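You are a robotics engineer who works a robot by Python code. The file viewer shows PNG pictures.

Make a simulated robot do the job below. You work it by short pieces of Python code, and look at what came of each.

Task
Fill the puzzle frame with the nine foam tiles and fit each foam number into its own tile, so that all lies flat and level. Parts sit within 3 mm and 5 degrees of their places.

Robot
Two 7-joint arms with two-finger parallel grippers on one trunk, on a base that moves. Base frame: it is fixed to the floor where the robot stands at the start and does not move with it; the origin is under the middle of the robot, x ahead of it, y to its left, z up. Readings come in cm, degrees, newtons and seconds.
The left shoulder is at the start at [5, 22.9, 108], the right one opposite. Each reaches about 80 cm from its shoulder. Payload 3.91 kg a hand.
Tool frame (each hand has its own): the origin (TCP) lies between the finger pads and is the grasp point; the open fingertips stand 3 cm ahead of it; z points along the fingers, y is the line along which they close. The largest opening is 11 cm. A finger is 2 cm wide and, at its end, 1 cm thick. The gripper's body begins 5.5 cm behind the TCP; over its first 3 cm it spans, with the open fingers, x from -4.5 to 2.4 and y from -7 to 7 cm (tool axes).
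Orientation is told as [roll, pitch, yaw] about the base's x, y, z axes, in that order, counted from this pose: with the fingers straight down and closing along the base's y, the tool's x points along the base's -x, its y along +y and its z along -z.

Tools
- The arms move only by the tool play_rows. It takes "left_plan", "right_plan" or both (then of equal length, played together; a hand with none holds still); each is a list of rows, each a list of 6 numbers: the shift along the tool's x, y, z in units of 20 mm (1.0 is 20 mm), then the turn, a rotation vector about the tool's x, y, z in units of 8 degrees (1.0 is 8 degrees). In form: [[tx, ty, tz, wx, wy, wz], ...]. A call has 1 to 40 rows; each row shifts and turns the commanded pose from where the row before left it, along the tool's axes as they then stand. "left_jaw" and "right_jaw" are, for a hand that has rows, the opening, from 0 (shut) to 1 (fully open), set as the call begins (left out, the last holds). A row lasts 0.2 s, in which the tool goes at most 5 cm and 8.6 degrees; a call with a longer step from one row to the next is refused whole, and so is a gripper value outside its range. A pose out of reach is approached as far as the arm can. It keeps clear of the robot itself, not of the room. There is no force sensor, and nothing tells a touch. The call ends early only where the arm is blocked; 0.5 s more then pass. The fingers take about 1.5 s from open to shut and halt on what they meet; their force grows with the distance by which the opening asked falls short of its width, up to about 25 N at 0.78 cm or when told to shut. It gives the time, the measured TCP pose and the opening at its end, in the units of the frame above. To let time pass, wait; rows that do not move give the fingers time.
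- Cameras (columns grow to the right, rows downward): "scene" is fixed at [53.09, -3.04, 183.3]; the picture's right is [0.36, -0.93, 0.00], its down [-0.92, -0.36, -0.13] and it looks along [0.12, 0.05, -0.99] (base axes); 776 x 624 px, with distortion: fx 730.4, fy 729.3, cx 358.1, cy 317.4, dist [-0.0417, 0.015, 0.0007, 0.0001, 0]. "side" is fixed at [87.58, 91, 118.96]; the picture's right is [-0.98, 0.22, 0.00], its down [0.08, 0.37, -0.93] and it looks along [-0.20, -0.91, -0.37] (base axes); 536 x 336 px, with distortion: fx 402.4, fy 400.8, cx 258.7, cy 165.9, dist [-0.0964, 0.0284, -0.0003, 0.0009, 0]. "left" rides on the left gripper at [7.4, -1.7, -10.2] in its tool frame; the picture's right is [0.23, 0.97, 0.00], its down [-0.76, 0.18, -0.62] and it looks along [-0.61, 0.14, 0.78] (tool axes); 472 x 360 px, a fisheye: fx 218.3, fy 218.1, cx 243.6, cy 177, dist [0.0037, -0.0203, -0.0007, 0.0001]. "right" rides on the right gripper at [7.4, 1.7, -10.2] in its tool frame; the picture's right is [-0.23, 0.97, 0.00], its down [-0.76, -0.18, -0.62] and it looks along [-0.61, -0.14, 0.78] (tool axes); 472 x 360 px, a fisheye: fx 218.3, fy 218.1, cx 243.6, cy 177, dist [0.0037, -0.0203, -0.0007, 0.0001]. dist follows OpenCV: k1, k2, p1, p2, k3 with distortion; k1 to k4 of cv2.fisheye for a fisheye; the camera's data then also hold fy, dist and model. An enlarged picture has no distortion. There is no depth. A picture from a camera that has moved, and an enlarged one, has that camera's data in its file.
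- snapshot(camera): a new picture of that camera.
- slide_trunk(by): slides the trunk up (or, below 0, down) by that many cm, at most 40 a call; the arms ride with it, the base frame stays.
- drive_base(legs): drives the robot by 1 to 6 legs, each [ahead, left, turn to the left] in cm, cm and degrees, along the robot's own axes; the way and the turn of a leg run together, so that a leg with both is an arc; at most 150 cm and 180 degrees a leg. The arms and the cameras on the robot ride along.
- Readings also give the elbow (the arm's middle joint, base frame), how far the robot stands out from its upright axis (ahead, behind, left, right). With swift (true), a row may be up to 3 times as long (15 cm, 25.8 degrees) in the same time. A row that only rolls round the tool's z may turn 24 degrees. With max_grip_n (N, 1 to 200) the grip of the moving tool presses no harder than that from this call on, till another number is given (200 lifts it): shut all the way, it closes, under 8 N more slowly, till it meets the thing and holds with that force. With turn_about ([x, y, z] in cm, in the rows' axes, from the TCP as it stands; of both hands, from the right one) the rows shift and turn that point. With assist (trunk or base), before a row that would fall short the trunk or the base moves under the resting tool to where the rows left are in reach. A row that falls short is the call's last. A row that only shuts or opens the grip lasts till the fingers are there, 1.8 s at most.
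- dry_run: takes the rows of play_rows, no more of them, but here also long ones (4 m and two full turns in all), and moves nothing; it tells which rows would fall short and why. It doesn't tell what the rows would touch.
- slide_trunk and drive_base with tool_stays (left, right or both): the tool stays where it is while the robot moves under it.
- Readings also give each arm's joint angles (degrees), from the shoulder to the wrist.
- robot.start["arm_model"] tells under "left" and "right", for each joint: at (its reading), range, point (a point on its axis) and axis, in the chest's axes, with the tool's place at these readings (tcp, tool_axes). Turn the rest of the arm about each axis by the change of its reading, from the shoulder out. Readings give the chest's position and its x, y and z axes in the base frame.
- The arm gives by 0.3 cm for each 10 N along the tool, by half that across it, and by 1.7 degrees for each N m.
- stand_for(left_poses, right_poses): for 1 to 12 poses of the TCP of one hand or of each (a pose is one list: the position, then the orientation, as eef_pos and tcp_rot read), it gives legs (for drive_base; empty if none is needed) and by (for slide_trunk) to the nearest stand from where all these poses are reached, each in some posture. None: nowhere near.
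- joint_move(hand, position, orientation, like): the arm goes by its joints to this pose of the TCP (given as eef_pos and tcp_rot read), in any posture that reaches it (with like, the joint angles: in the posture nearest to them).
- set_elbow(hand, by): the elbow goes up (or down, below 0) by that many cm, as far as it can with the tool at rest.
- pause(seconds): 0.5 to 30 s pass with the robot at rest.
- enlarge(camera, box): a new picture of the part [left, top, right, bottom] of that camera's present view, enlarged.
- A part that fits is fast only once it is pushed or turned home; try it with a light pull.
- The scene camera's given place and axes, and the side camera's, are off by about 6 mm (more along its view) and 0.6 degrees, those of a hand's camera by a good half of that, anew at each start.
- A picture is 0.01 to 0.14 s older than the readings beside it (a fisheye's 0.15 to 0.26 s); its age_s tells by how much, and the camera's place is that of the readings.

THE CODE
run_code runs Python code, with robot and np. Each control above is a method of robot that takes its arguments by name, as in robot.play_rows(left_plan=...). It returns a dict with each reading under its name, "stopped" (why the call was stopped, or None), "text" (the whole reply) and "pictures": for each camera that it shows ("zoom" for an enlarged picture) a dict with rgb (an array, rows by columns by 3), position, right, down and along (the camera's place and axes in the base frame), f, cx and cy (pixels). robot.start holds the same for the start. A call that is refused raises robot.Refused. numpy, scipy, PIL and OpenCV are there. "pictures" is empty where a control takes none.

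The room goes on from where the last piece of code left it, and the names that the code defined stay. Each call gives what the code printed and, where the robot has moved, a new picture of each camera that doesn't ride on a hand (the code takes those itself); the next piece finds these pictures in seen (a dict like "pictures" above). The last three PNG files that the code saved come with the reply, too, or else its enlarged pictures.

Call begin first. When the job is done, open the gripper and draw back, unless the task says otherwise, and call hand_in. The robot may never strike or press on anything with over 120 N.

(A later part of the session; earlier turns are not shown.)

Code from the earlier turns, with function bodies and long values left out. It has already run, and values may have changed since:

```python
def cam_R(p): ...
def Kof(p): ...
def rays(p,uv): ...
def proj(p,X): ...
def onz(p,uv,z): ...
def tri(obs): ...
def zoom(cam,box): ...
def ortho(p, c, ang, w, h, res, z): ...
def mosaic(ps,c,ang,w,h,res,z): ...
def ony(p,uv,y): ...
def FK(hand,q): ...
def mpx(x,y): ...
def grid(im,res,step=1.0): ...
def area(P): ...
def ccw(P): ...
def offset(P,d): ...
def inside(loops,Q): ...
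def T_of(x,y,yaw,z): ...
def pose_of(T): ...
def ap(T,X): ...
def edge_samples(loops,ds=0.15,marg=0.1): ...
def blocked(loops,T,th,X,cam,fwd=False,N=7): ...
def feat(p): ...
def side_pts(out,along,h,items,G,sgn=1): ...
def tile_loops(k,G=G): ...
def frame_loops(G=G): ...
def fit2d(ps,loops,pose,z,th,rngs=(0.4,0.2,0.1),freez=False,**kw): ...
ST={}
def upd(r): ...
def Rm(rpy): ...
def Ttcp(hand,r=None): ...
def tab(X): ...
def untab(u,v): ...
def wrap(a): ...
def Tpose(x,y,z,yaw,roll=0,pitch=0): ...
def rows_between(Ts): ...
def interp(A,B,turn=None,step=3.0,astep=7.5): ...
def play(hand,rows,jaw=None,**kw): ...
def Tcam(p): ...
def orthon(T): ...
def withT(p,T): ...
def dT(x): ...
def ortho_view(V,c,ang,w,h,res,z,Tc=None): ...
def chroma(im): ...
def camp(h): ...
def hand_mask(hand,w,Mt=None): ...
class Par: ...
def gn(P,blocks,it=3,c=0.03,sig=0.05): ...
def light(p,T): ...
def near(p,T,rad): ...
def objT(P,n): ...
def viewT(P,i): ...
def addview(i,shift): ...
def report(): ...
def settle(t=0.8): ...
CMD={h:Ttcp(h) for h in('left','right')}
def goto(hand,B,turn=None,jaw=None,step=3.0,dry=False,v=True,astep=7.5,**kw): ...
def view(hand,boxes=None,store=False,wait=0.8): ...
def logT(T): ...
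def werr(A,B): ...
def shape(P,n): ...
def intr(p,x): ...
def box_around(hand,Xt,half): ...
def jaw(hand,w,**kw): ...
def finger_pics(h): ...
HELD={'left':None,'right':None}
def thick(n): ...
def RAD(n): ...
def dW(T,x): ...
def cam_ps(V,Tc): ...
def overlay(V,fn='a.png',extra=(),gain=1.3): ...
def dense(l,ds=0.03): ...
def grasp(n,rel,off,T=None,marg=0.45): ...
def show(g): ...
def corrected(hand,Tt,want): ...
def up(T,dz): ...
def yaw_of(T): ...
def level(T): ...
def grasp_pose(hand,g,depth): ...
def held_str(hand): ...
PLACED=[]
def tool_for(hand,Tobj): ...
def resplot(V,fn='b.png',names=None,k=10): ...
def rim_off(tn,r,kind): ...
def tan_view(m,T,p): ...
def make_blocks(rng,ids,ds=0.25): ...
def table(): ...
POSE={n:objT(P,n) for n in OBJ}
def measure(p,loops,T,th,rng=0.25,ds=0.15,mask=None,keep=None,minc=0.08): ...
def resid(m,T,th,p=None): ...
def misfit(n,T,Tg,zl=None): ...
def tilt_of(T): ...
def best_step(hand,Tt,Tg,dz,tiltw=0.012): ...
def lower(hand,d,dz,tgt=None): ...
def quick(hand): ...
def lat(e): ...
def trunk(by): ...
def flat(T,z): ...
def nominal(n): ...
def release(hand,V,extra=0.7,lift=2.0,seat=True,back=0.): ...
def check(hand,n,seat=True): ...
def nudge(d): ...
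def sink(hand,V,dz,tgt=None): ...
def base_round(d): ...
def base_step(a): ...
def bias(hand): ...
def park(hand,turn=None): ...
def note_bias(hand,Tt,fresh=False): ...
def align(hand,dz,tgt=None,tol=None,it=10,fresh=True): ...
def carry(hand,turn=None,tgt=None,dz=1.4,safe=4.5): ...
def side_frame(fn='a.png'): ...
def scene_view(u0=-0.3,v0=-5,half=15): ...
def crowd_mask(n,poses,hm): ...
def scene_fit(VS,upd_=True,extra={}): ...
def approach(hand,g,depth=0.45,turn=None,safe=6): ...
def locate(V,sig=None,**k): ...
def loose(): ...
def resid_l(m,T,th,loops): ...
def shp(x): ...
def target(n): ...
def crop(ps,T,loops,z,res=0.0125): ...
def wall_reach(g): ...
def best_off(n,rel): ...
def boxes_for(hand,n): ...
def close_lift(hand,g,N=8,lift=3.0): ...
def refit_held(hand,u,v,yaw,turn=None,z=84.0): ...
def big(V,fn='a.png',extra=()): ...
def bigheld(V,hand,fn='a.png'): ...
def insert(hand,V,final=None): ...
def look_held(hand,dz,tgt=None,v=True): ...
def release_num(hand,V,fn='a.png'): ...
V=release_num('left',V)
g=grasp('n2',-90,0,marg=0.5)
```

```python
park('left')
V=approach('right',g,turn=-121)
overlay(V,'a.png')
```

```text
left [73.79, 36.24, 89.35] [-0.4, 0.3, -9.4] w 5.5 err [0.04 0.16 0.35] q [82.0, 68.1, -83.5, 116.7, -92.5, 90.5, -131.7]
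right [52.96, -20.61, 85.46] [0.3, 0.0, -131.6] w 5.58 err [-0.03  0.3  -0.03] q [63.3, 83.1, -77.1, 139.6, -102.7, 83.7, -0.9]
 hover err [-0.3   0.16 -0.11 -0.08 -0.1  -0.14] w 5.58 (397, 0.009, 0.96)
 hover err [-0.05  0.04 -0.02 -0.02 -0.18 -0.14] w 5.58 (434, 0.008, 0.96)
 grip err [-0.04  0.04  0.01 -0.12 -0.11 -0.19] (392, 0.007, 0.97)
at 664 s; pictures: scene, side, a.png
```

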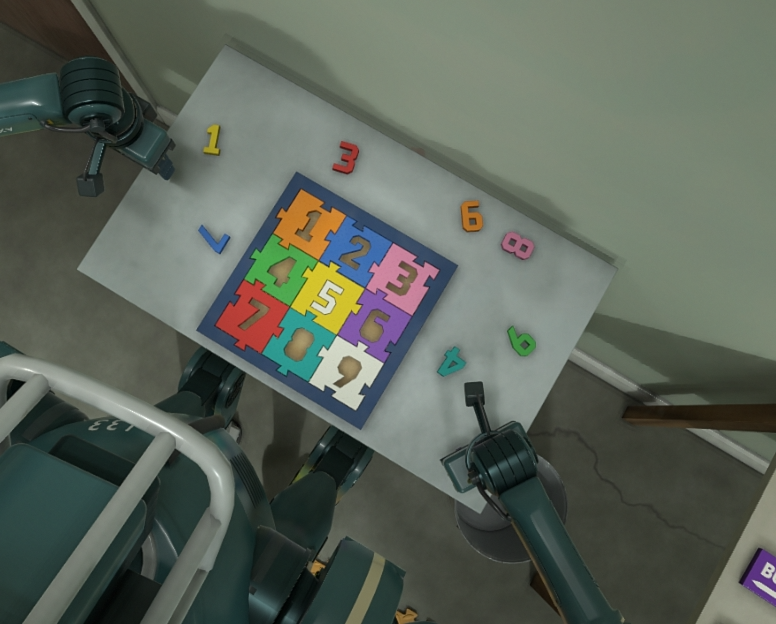

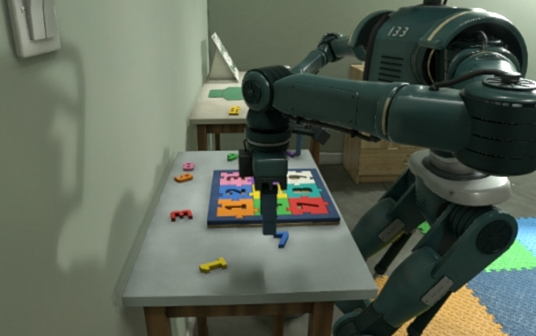

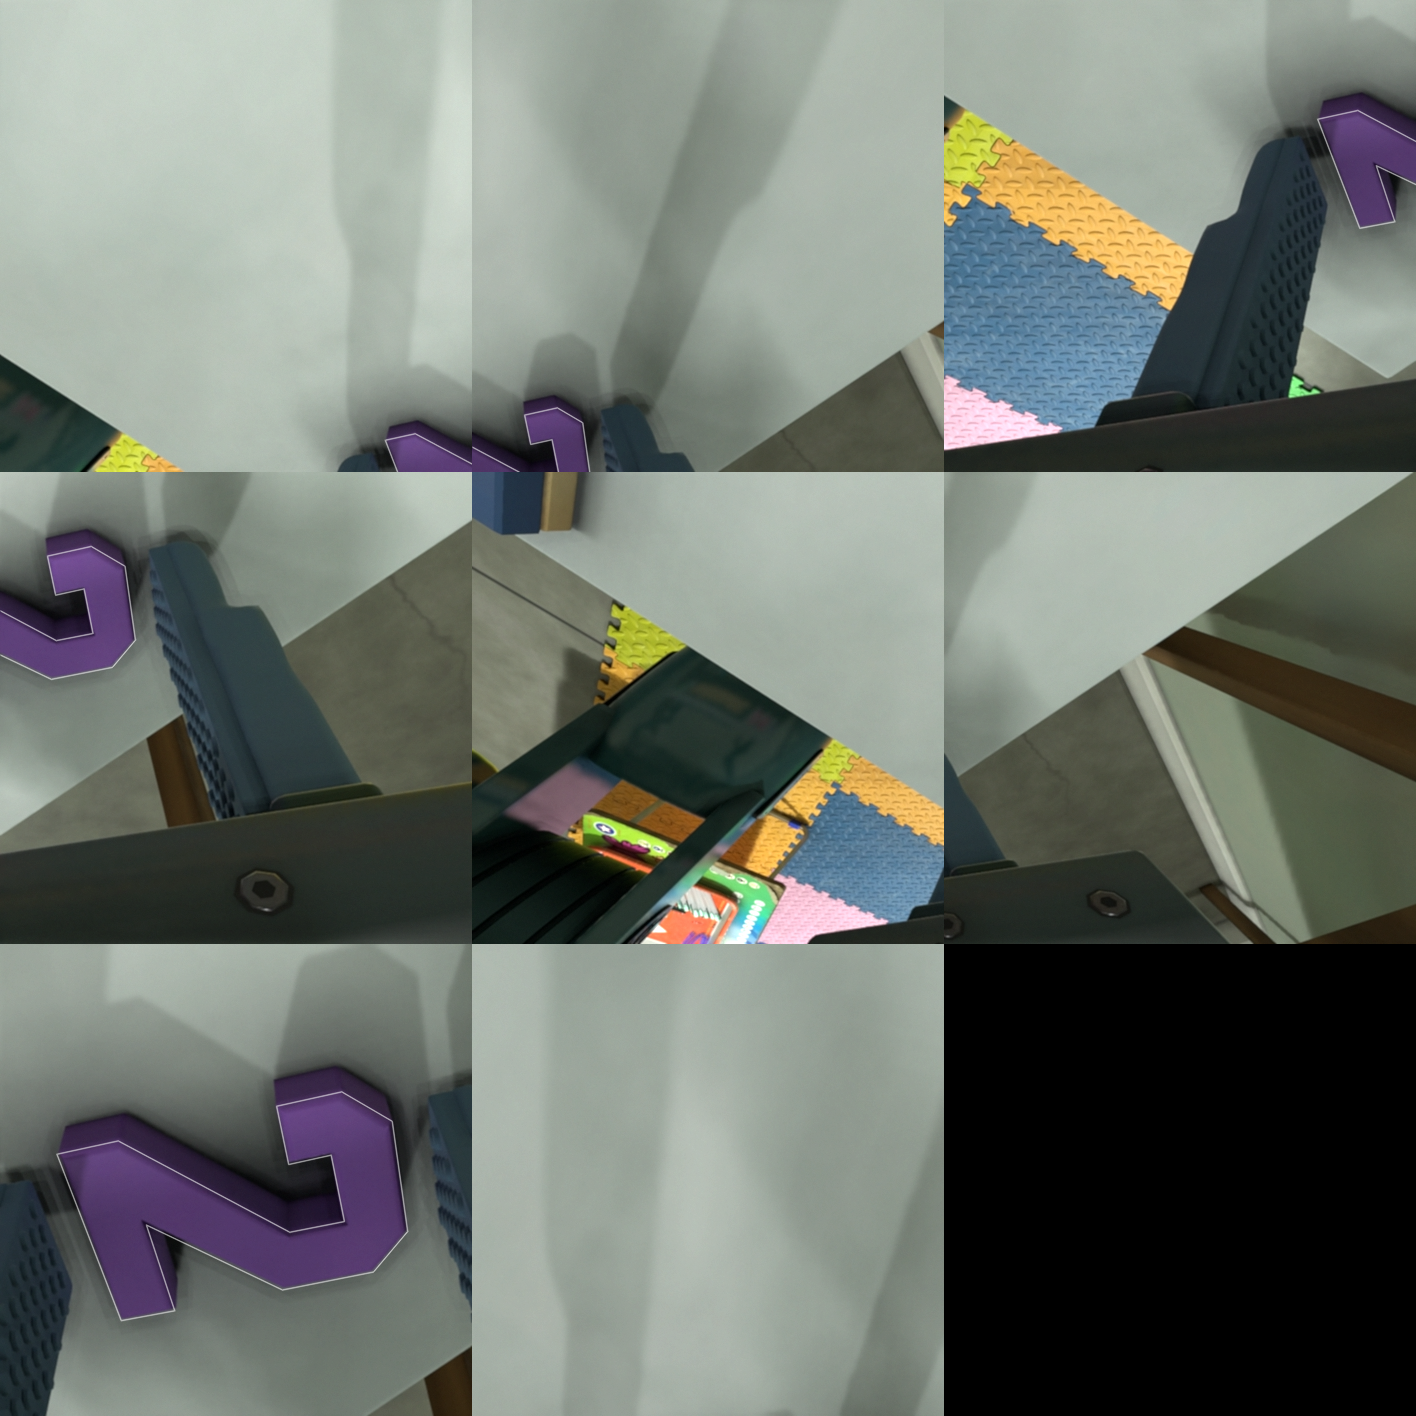

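```python
V=close_lift('right',g,lift=4)
V=carry('right',turn=31,dz=1.4); bigheld(V,'right'); print(V['m'],V['e'].round(3))
```

```text
closed 4.57 4.57 expected 4.58
  n2 in hand at [-0.001  0.059  2.51 ] tilt [-0.08 -0.02] (274, 0.007, 0.96) vs plan [-0.01 -0.06 -0.21]
  after lift shift [-0.02 -0.01  0.04  0.44 -0.8   0.17] w 4.57 (280, 0.005, 1.0)
right [74.07, 6.05, 84.87] [0.0, -0.3, -100.2] w 4.57 err [ 0.01  0.41 -0.07] q [76.3, 13.6, -83.9, 88.9, -103.5, 92.6, -14.8]
 cam [ 0.01  0.01  0.02  0.01  0.02 -0.03] {'t1': (150, 0.006, 0.9), 't2': (100, 0.006, 1.0), 't3': (57, 0.009, 0.86), 'n3': (5, 0.01, 1.0), 't4': (124, 0.007, 0.91), 'n6': (11, 0.018, 1.0), 't7': (40, 0.004, 0.97), 't8': (33, 0.018, 0.94), 't9': (30, 0.027, 0.63), 'f': (158, 0.003, 1.0), 'n2': (275, 0.016, 0.93)}
 dz 1.40 misfit 0.328 err [ 0.149 -0.287  0.151  0.037 -0.143  0.106] shift [ 0.01 -0.01 -0.01 -0.27  0.27  0.12] (275, 0.016, 0.93)
   arm [-0.   0.4 -0.2  0.   0.   0. ]
 dz 1.40 misfit 0.065 err [ 0.014  0.055  0.001  0.085 -0.24   0.131] shift [ 0.02 -0.01 -0.01 -0.28  0.16  0.14] (275, 0.015, 0.96)
   arm [ 0.1 -0.   0.   0.   0.   0. ]
 dz 1.40 misfit 0.059 err [ 0.011  0.051 -0.003  0.078 -0.238  0.126] shift [ 0.02 -0.01 -0.01 -0.28  0.16  0.13] (275, 0.015, 0.96)
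   arm [ 0.1 -0.   0.   0.   0.   0. ]
 dz 1.40 misfit 0.147 err [ 0.11   0.085 -0.008  0.11  -0.201  0.12 ] SLIP? [ 0.06 -0.02 -0.   -0.21 -0.03  2.45] (260, 0.043, 0.42)
   base [-0.1 -0.1]
 dz 1.40 misfit 0.005 err [-0.002 -0.    -0.017  0.059 -0.155  0.093] shift [-0.   -0.01 -0.   -0.26  0.54 -0.51] (218, 0.014, 0.98)
0.004992469537961849 [-0.002 -0.    -0.017  0.059 -0.155  0.093]
at 679 s; pictures: scene, side, c.png, a.png
```

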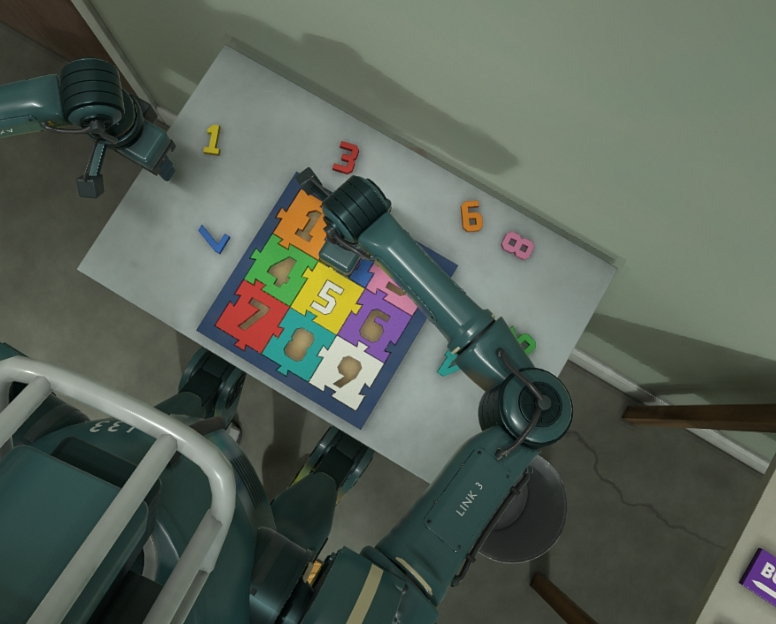

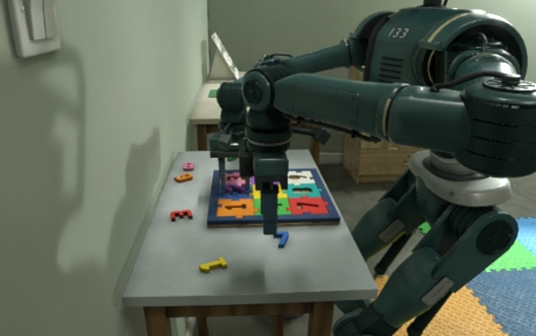

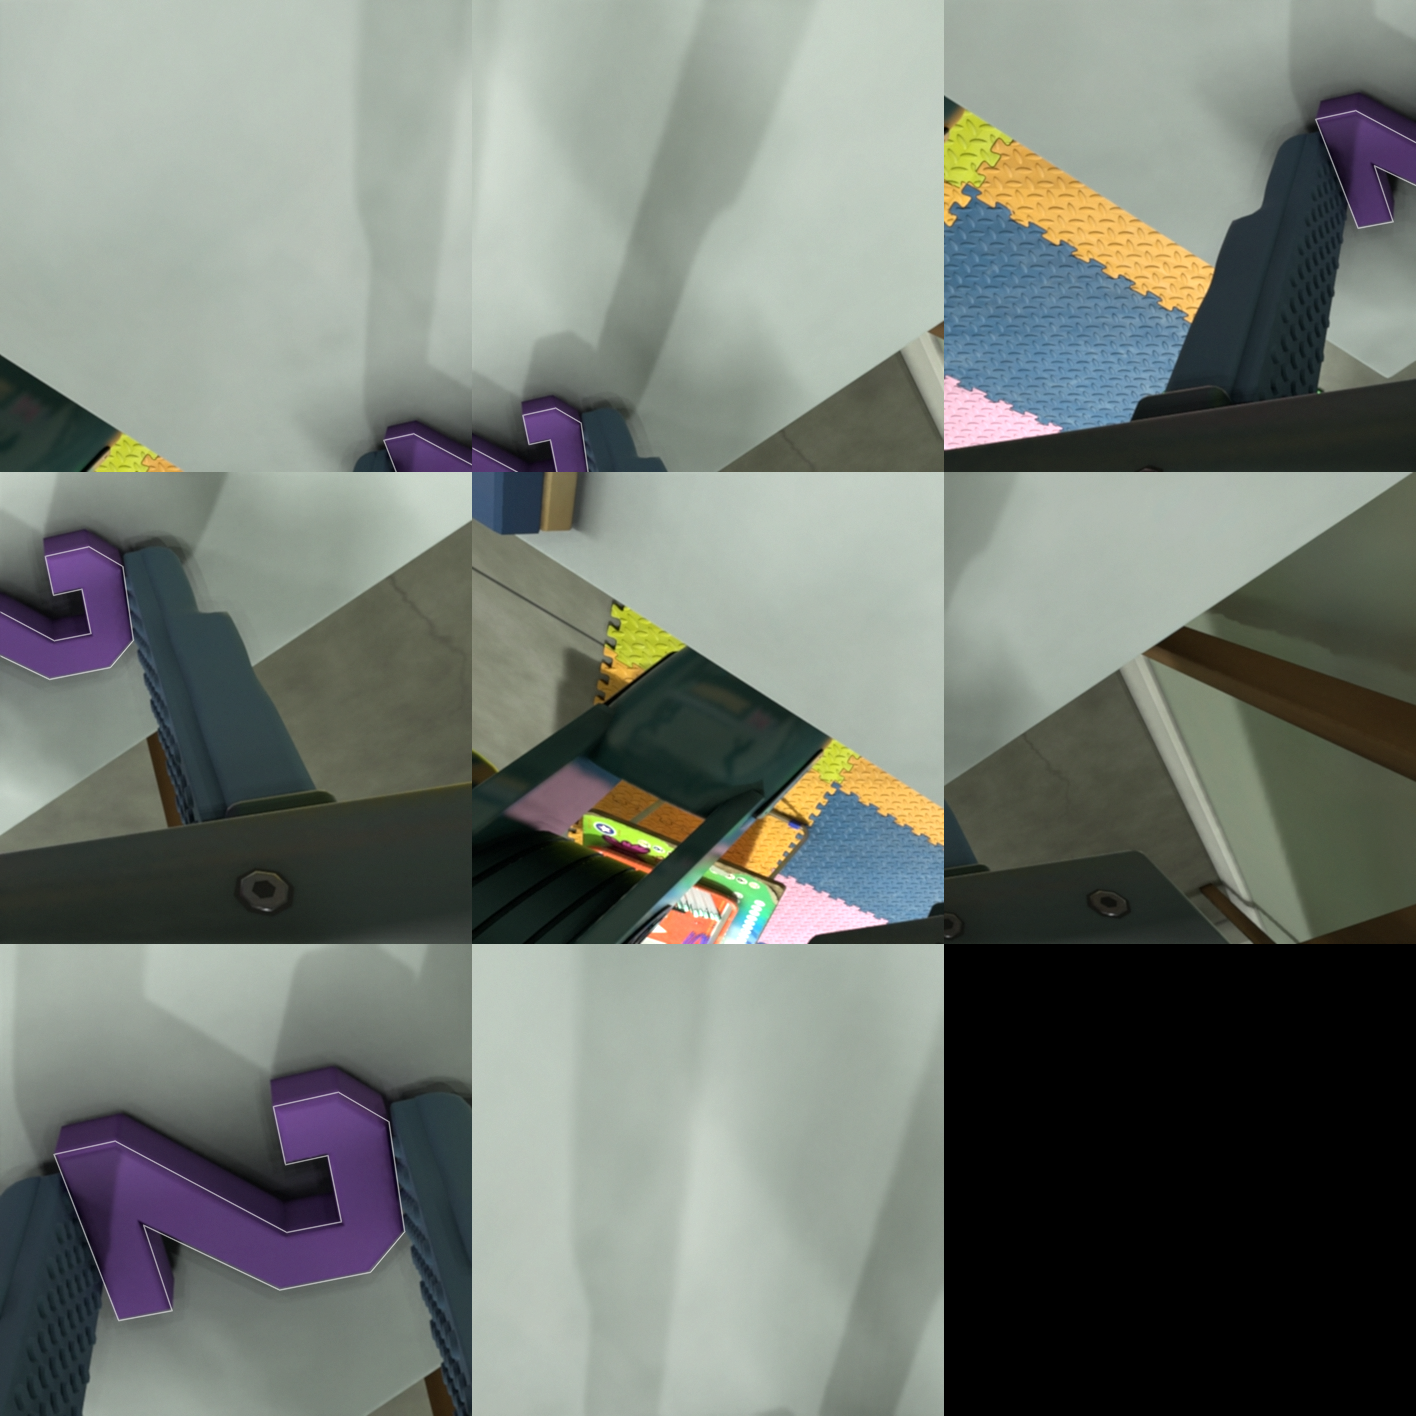

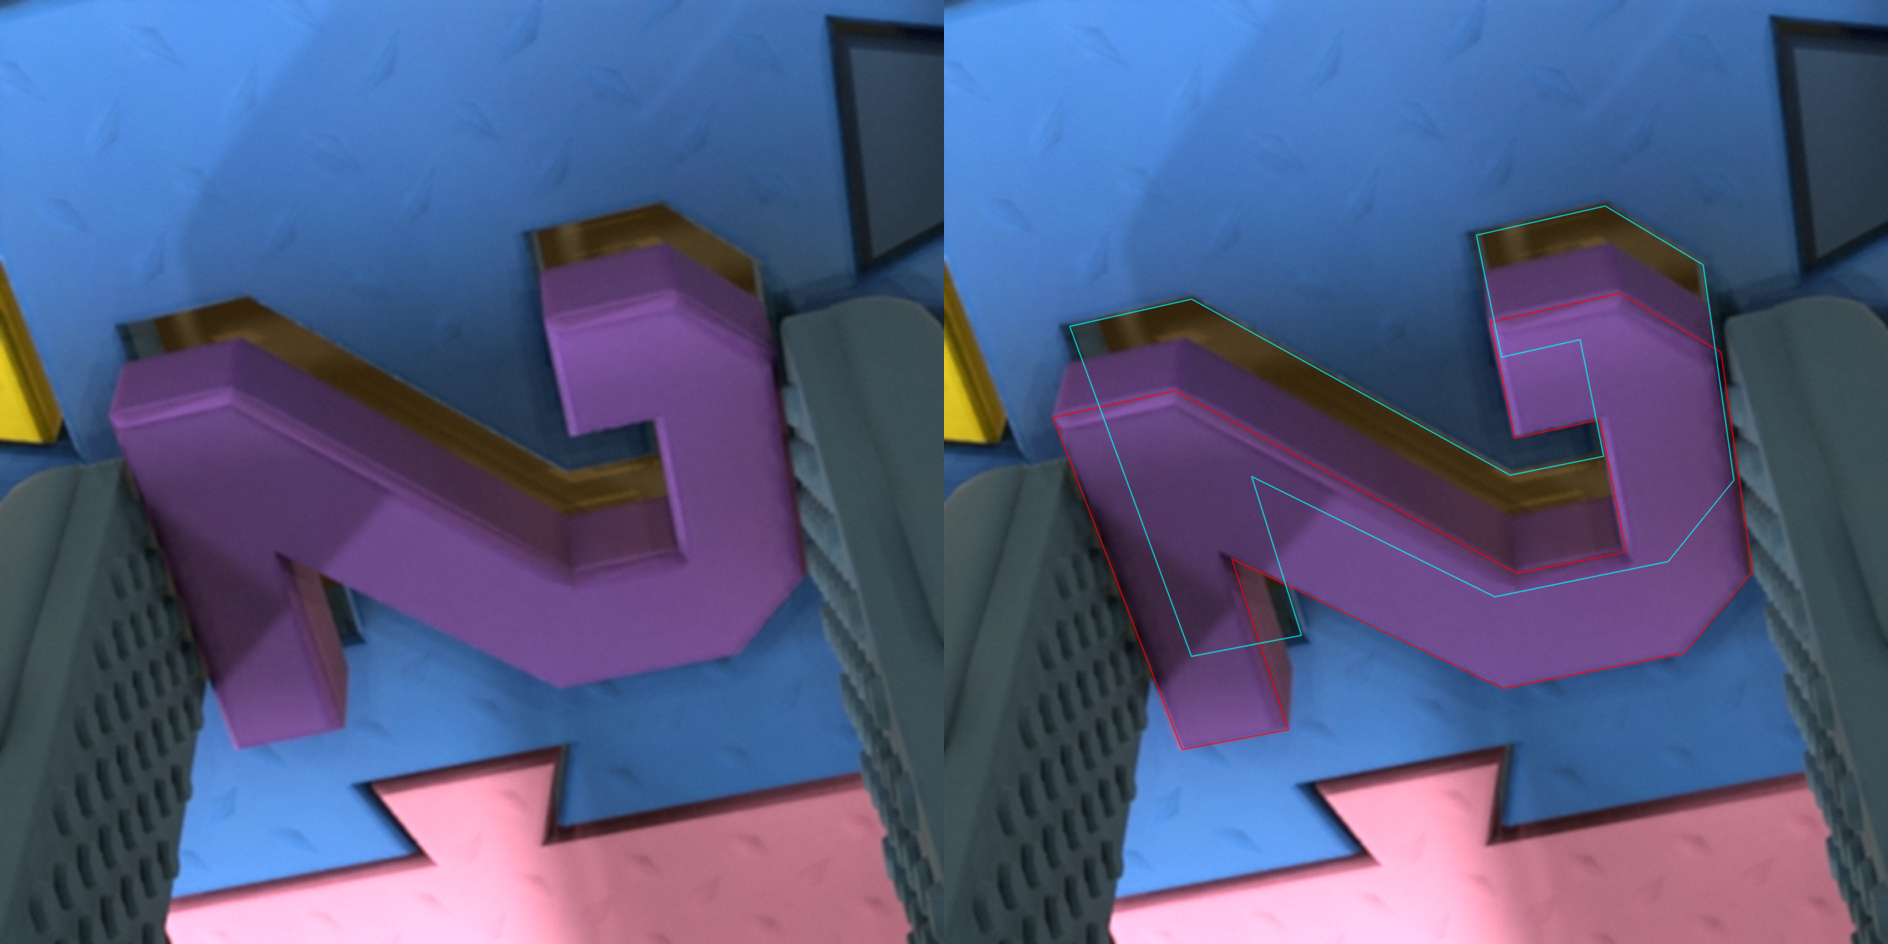

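```python
V=insert('right',V); bigheld(V,'right','b.png'); print(V['ok'])
if V['ok']: V=release_num('right',V,'a.png')
```

```text
dz 0.80 misfit 0.008 err [-0.     0.001 -0.029  0.    -0.184  0.138] shift [-0.02 -0.02  0.   -0.11  0.23 -0.13] (118, 0.008, 0.96)
 dz 0.53 misfit 0.016 err [-0.001 -0.012  0.016  0.045 -0.224  0.1  ] shift [-0.01 -0.02  0.   -0.12  0.1  -0.19] (118, 0.009, 0.92)
True
at 685 s; pictures: scene, side, b.png, a.png
```

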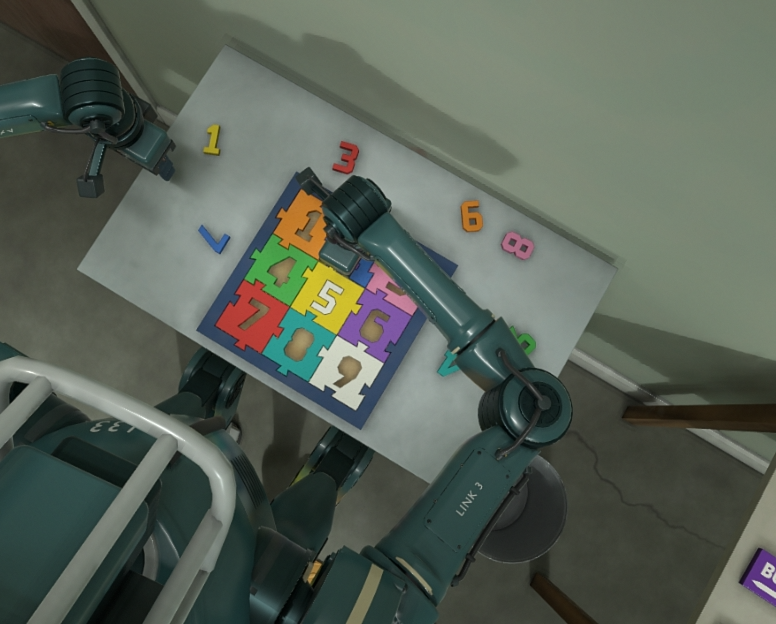

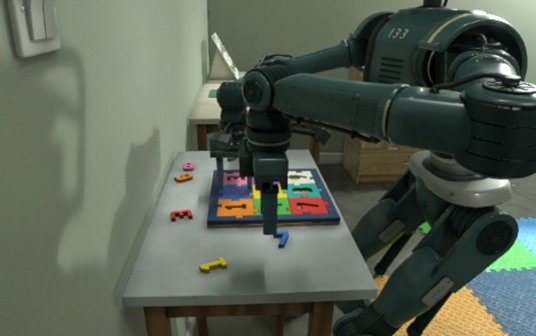

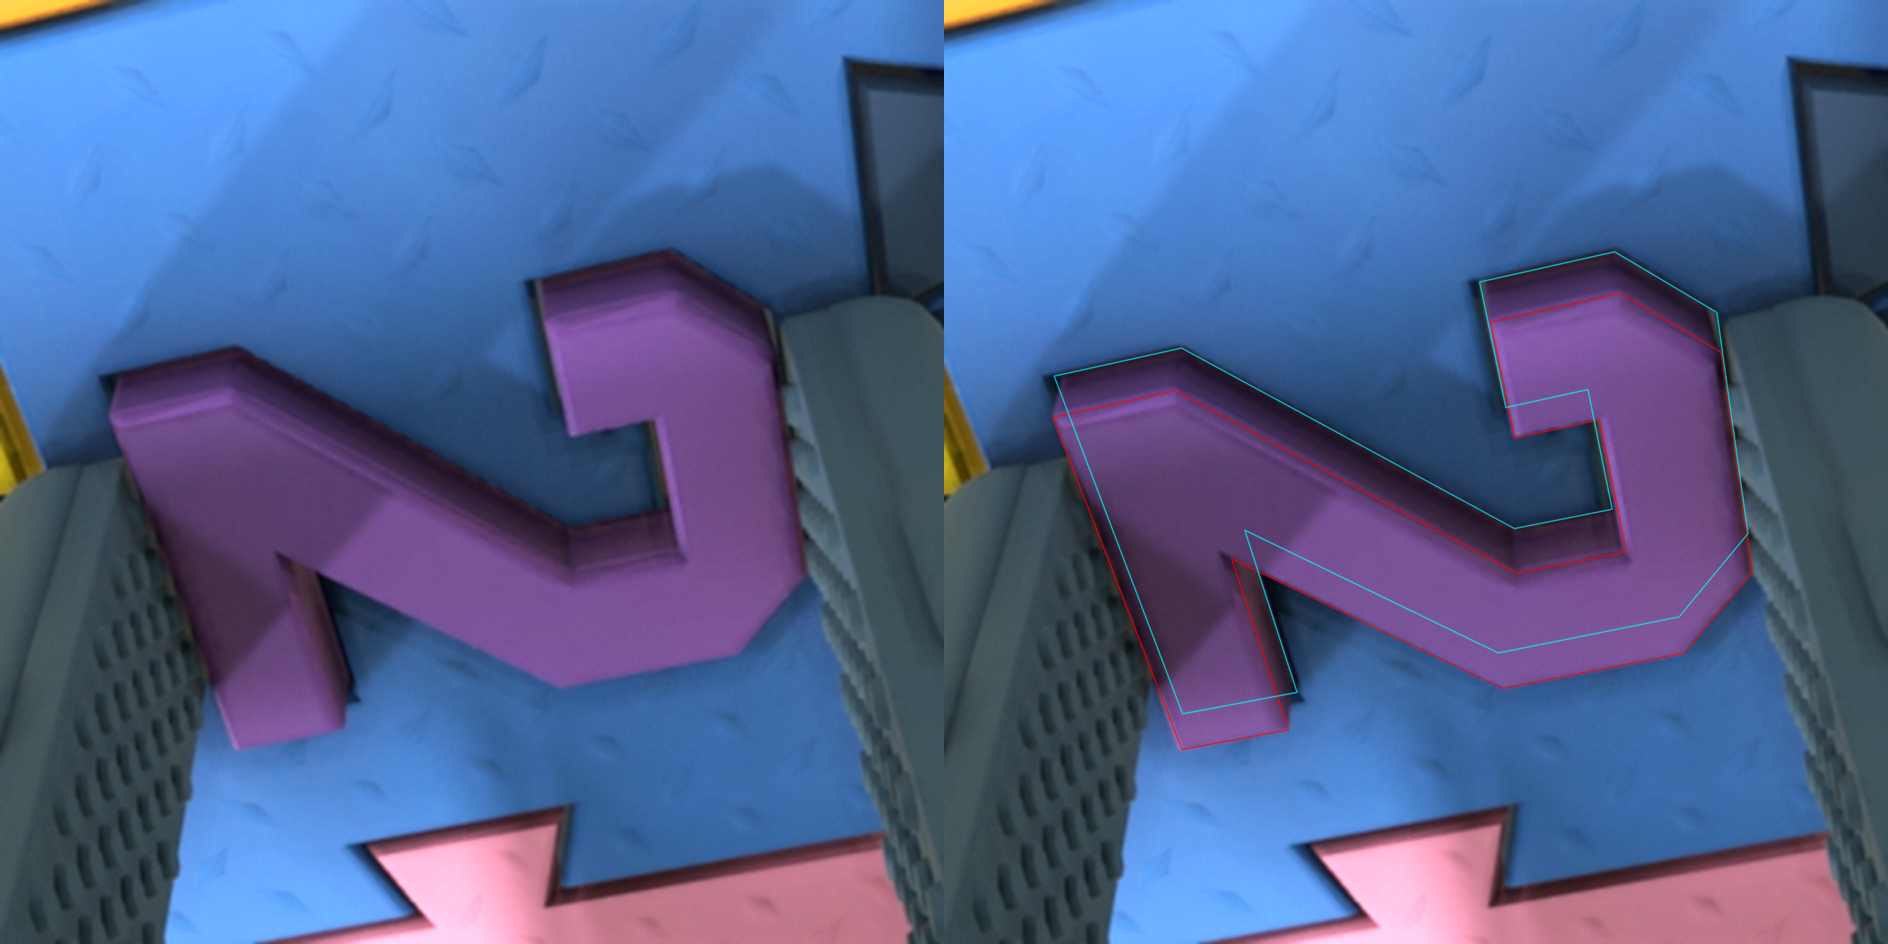

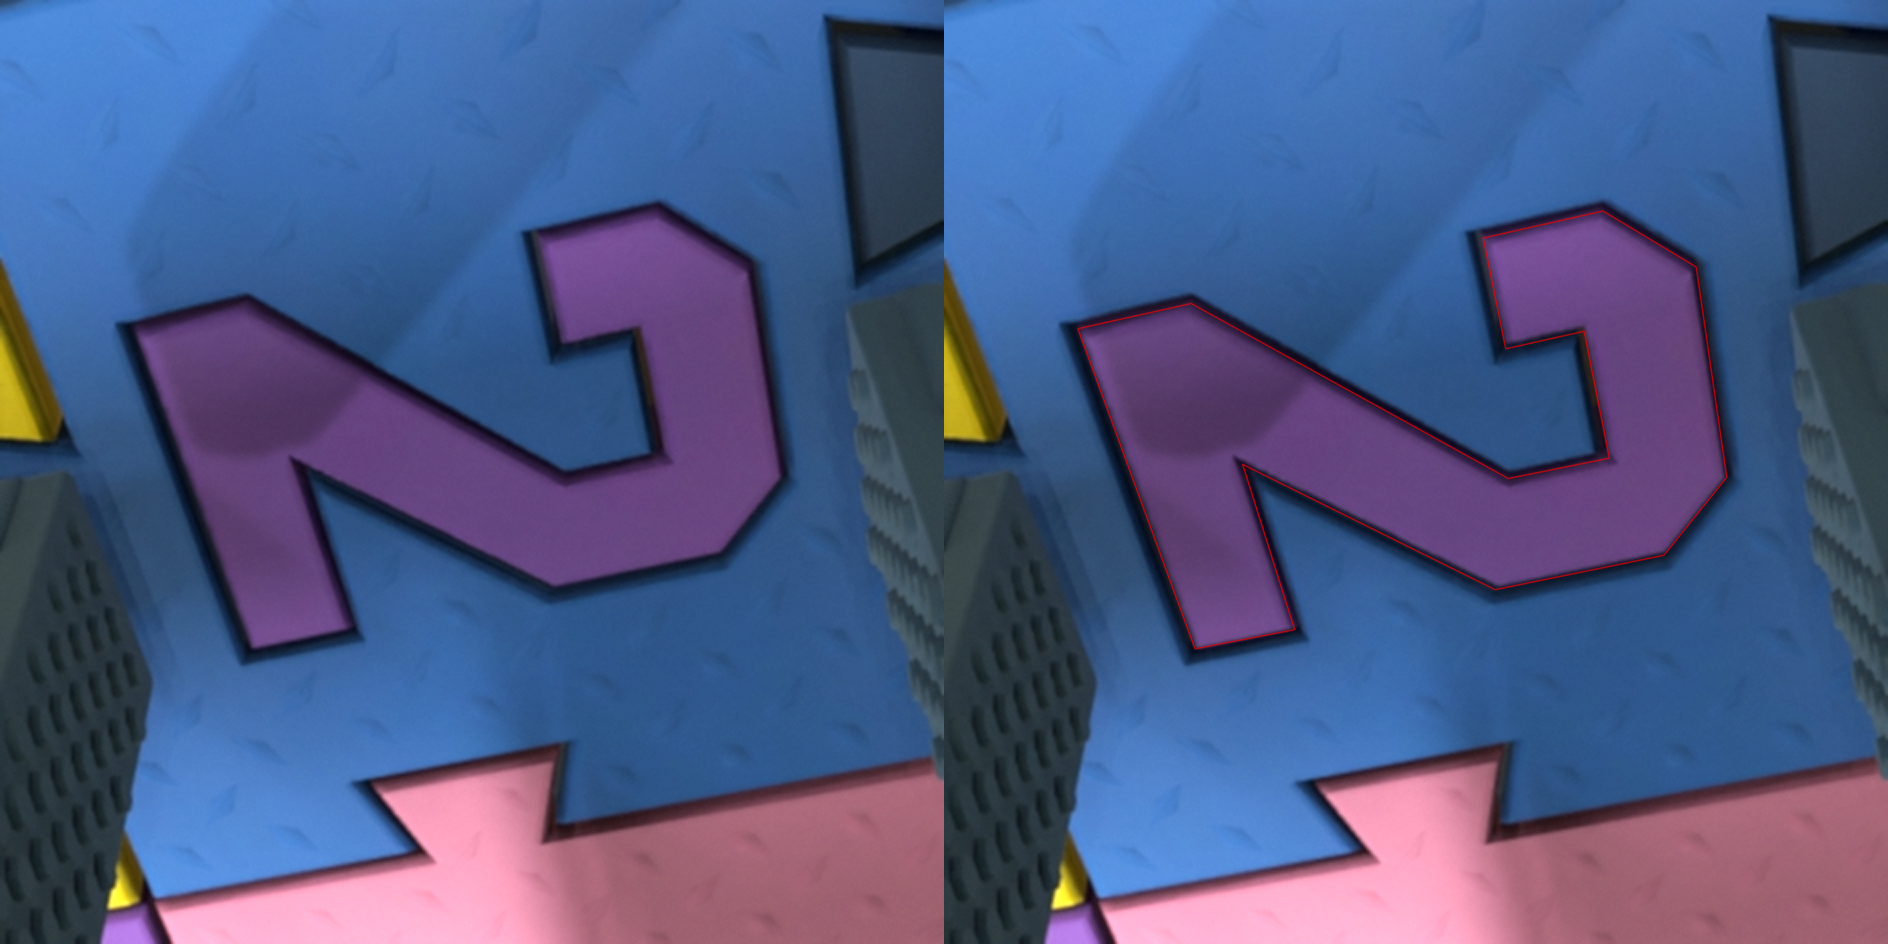

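```python
goto('right',up(CMD['right'],5),v=False)
g=grasp('n4',0,-0.5,marg=0.5); show(g); print(wall_reach(g))
g2=grasp('n4',180,0.5,marg=0.5); show(g2)
g=g2
V=approach('right',g,turn=86)
big(V,'a.png',[('n4',POSE['n4'],(255,0,0),-0.05)])
```

```text
n4 rel 0 w 3.28 overlap [-0.77  0.07] safe 0.0 room {} hand yaw 166.4 at [20.532 -4.026]
5.4794646161171165
n4 rel 180 w 3.28 overlap [-0.07  0.77] safe 0.0 room {} hand yaw -13.6 at [20.532 -4.026]
right [64.17, -13.16, 85.43] [-0.1, -0.1, -14.0] w 4.27 err [-0.12  0.47 -0.06] q [77.0, 54.5, -85.8, 120.6, -99.9, 88.5, -109.4]
 hover err [-0.16  0.03 -0.03 -0.11  0.    0.18] w 4.27 (304, 0.005, 1.0)
 grip err [-0.05  0.02  0.   -0.05  0.09  0.14] (297, 0.006, 1.0)
at 693 s; pictures: scene, side, a.png
```

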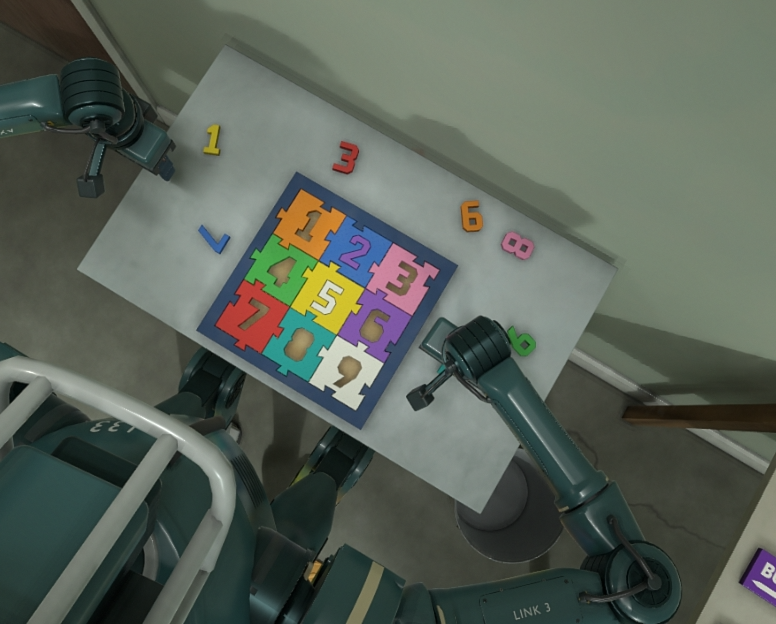

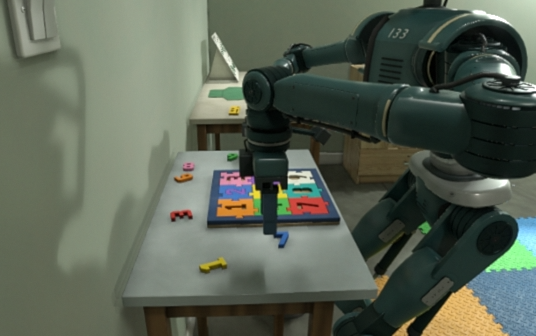

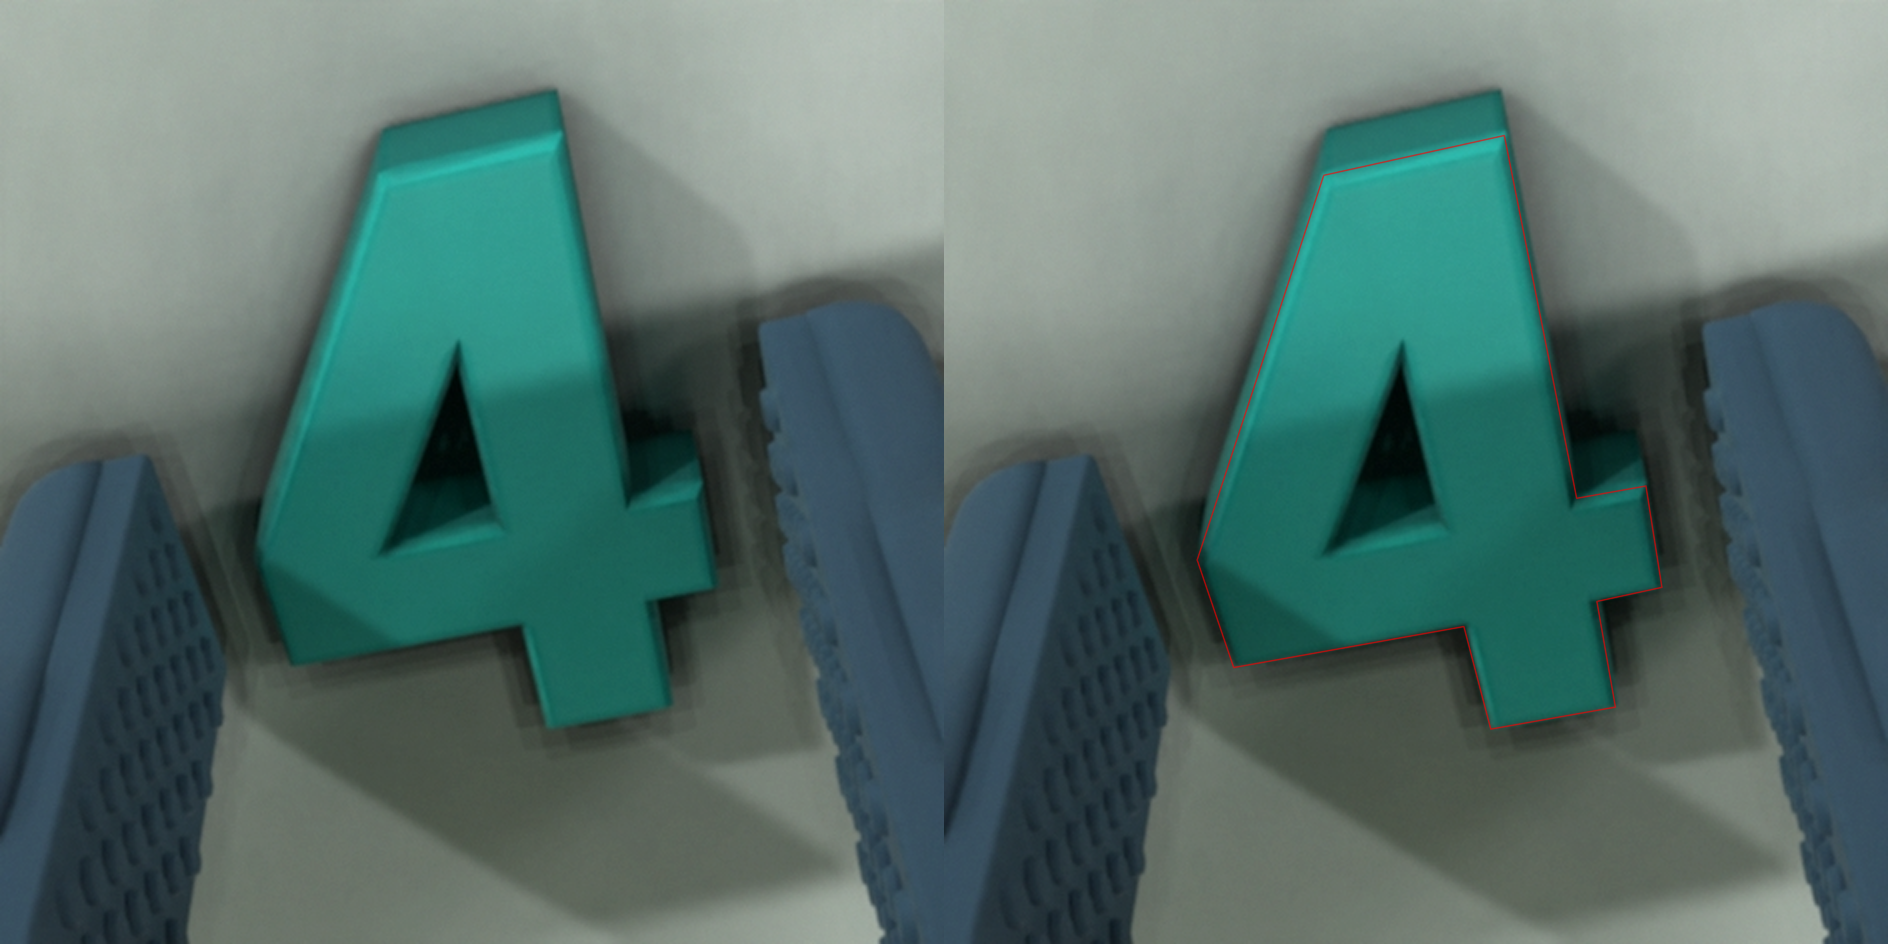

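```python
V=close_lift('right',g,lift=4)
V=carry('right',turn=-176,dz=1.4); bigheld(V,'right'); print(V['m'],V['e'].round(3))
import os; os.remove('c.png')
```

```text
closed 3.26 3.26 expected 3.28
  n4 in hand at [0.455 0.035 2.481] tilt [ 0.11 -0.07] (244, 0.006, 1.0) vs plan [-0.05  0.04  0.05]
  after lift shift [-0.    0.    0.03  0.57 -0.17  0.07] w 3.26 (244, 0.005, 1.0)
right [67.26, 15.39, 84.79] [-0.1, 0.0, 170.0] w 3.26 err [ 0.13  0.44 -0.12] q [69.9, 1.1, -81.0, 93.2, -109.8, 99.2, 89.6]
 cam [ 0.03  0.08 -0.02  0.09 -0.    0.02] {'t1': (140, 0.003, 1.0), 'n1': (30, 0.004, 0.97), 't6': (60, 0.024, 0.78), 't7': (27, 0.006, 0.96), 'n7': (249, 0.011, 0.99), 't8': (62, 0.012, 0.94), 't9': (23, 0.032, 0.52), 'f': (126, 0.003, 1.0), 'n4': (212, 0.015, 0.99)}
 dz 1.40 misfit 0.265 err [ 0.239  0.074  0.008 -0.07   0.107 -0.487] shift [ 0.05  0.01 -0.01  0.03 -1.53  0.01] (212, 0.015, 0.99)
   arm [-0.2  0.1  0.   0.   0.   0.5]
 dz 1.40 misfit 0.174 err [ 0.053  0.166  0.033 -0.063  0.123  0.016] shift [ 0.04  0.01 -0.01  0.04 -1.19  0.05] (242, 0.014, 1.0)
   arm [-0.2 -0.1 -0.   0.   0.   0. ]
 dz 1.40 misfit 0.117 err [-0.094  0.071  0.031 -0.091  0.028  0.006] shift [ 0.04  0.01 -0.01  0.04 -1.55 -0.03] (243, 0.011, 1.0)
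   arm [-0.1  0.   0.   0.   0.   0. ]
 dz 1.40 misfit 0.184 err [-0.179  0.032  0.036 -0.061  0.133  0.015] shift [ 0.04  0.   -0.01  0.06 -1.46 -0.07] (241, 0.011, 1.0)
   arm [ 0.2 -0.   0.   0.   0.   0. ]
 dz 1.40 misfit 0.104 err [ 0.01   0.103  0.044 -0.056  0.137  0.027] shift [ 0.04  0.01 -0.01  0.04 -1.41  0.08] (243, 0.009, 0.97)
   base [ 0.  -0.1]
 dz 1.40 misfit 0.010 err [-0.006  0.004  0.039 -0.063  0.155  0.021] shift [ 0.04  0.   -0.01  0.04 -1.51 -0.08] (243, 0.009, 1.0)
0.009731931063273833 [-0.006  0.004  0.039 -0.063  0.155  0.021]
at 713 s; pictures: scene, side, a.png
```

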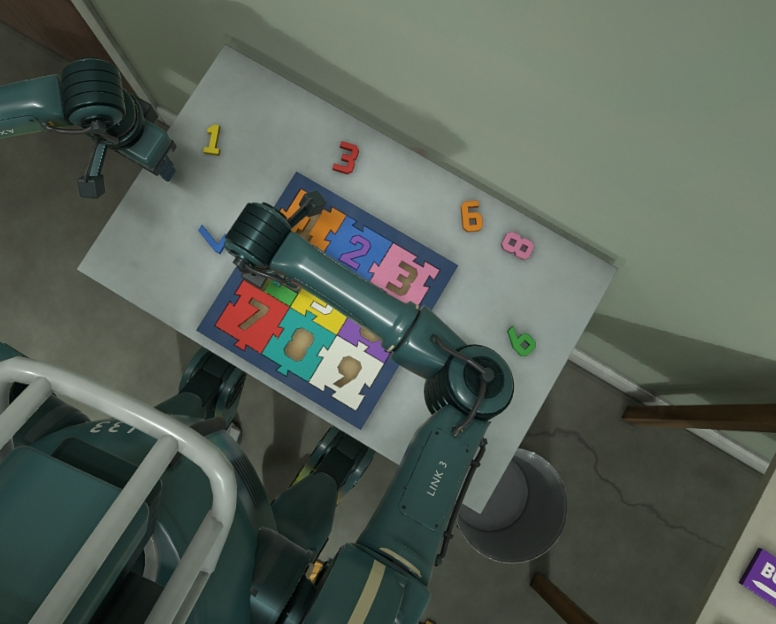

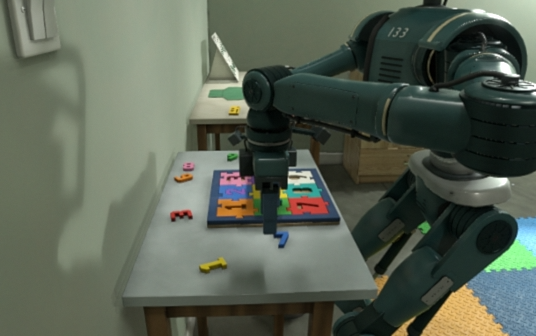

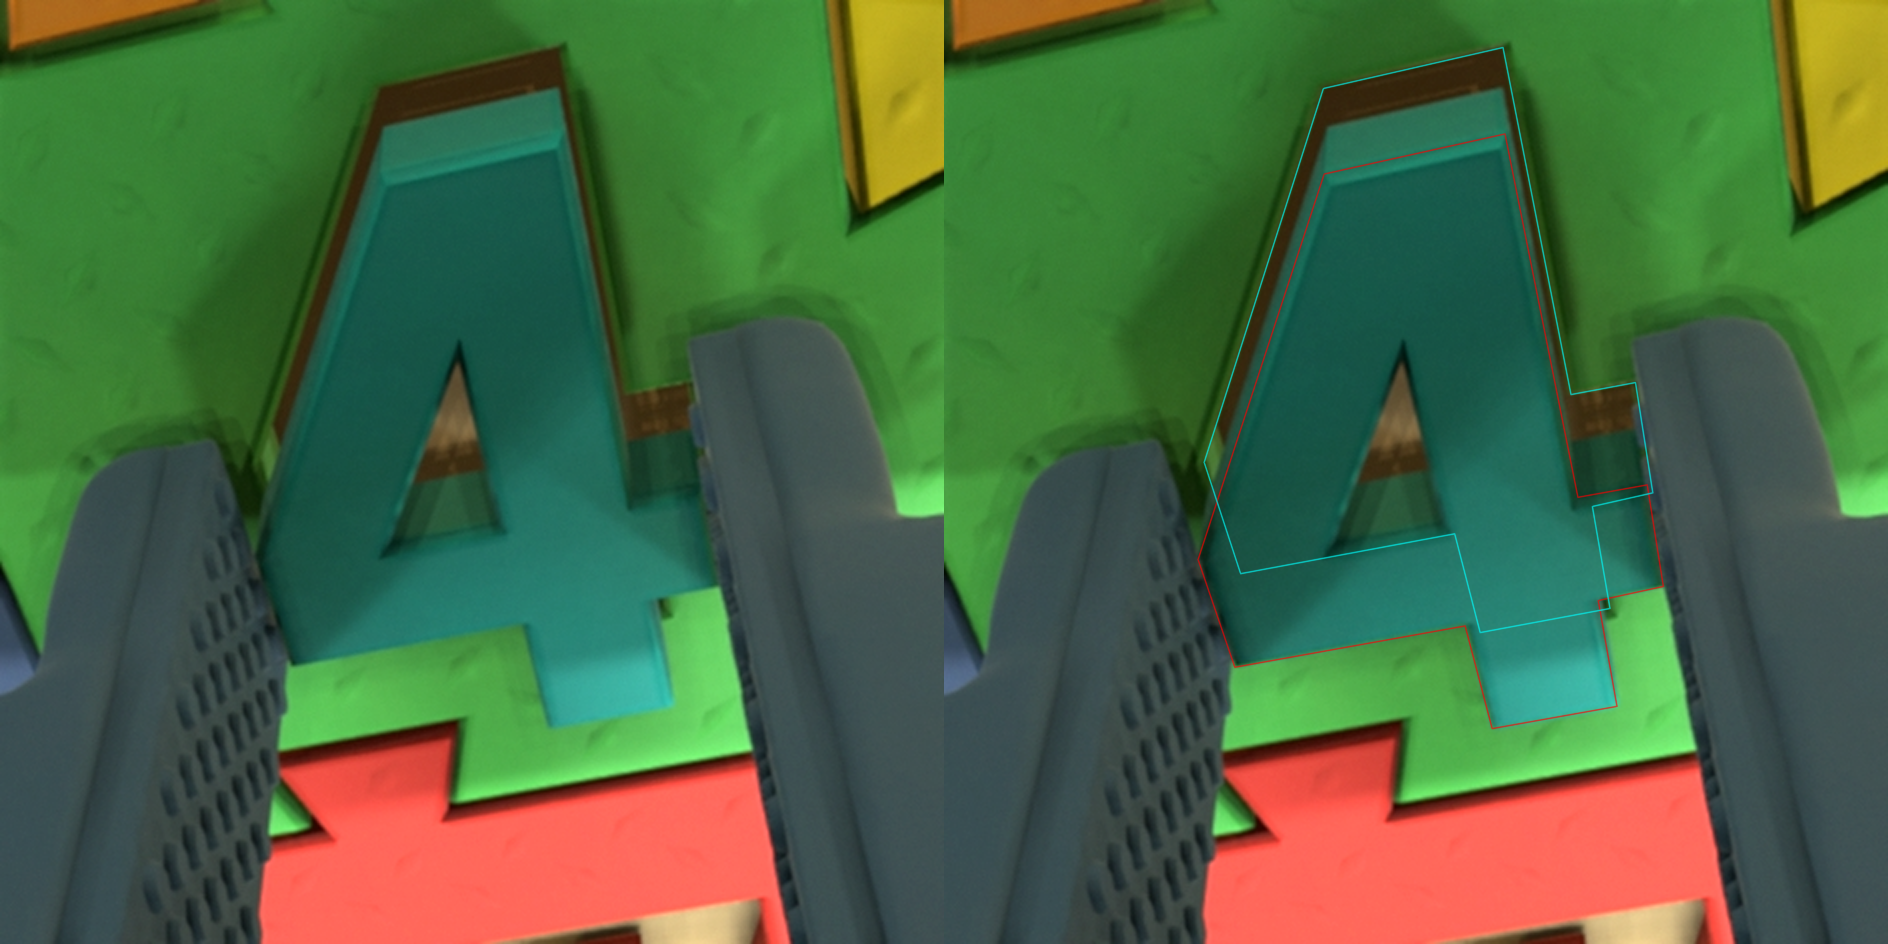

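```python
V=insert('right',V); print(V['ok'])
if V['ok']: V=release_num('right',V,'a.png')
else: bigheld(V,'right','b.png')
```

```text
dz 0.80 misfit 0.024 err [-0.022  0.007  0.012 -0.081  0.08  -0.005] shift [-0.    0.01 -0.   -0.01 -0.41  0.23] (56, 0.002, 1.0)
 dz 0.56 misfit 0.028 err [-0.023  0.014  0.009 -0.07   0.083  0.007] shift [-0.01  0.   -0.   -0.   -0.33  0.14] (56, 0.002, 1.0)
True
at 719 s; pictures: scene, side, a.png
```

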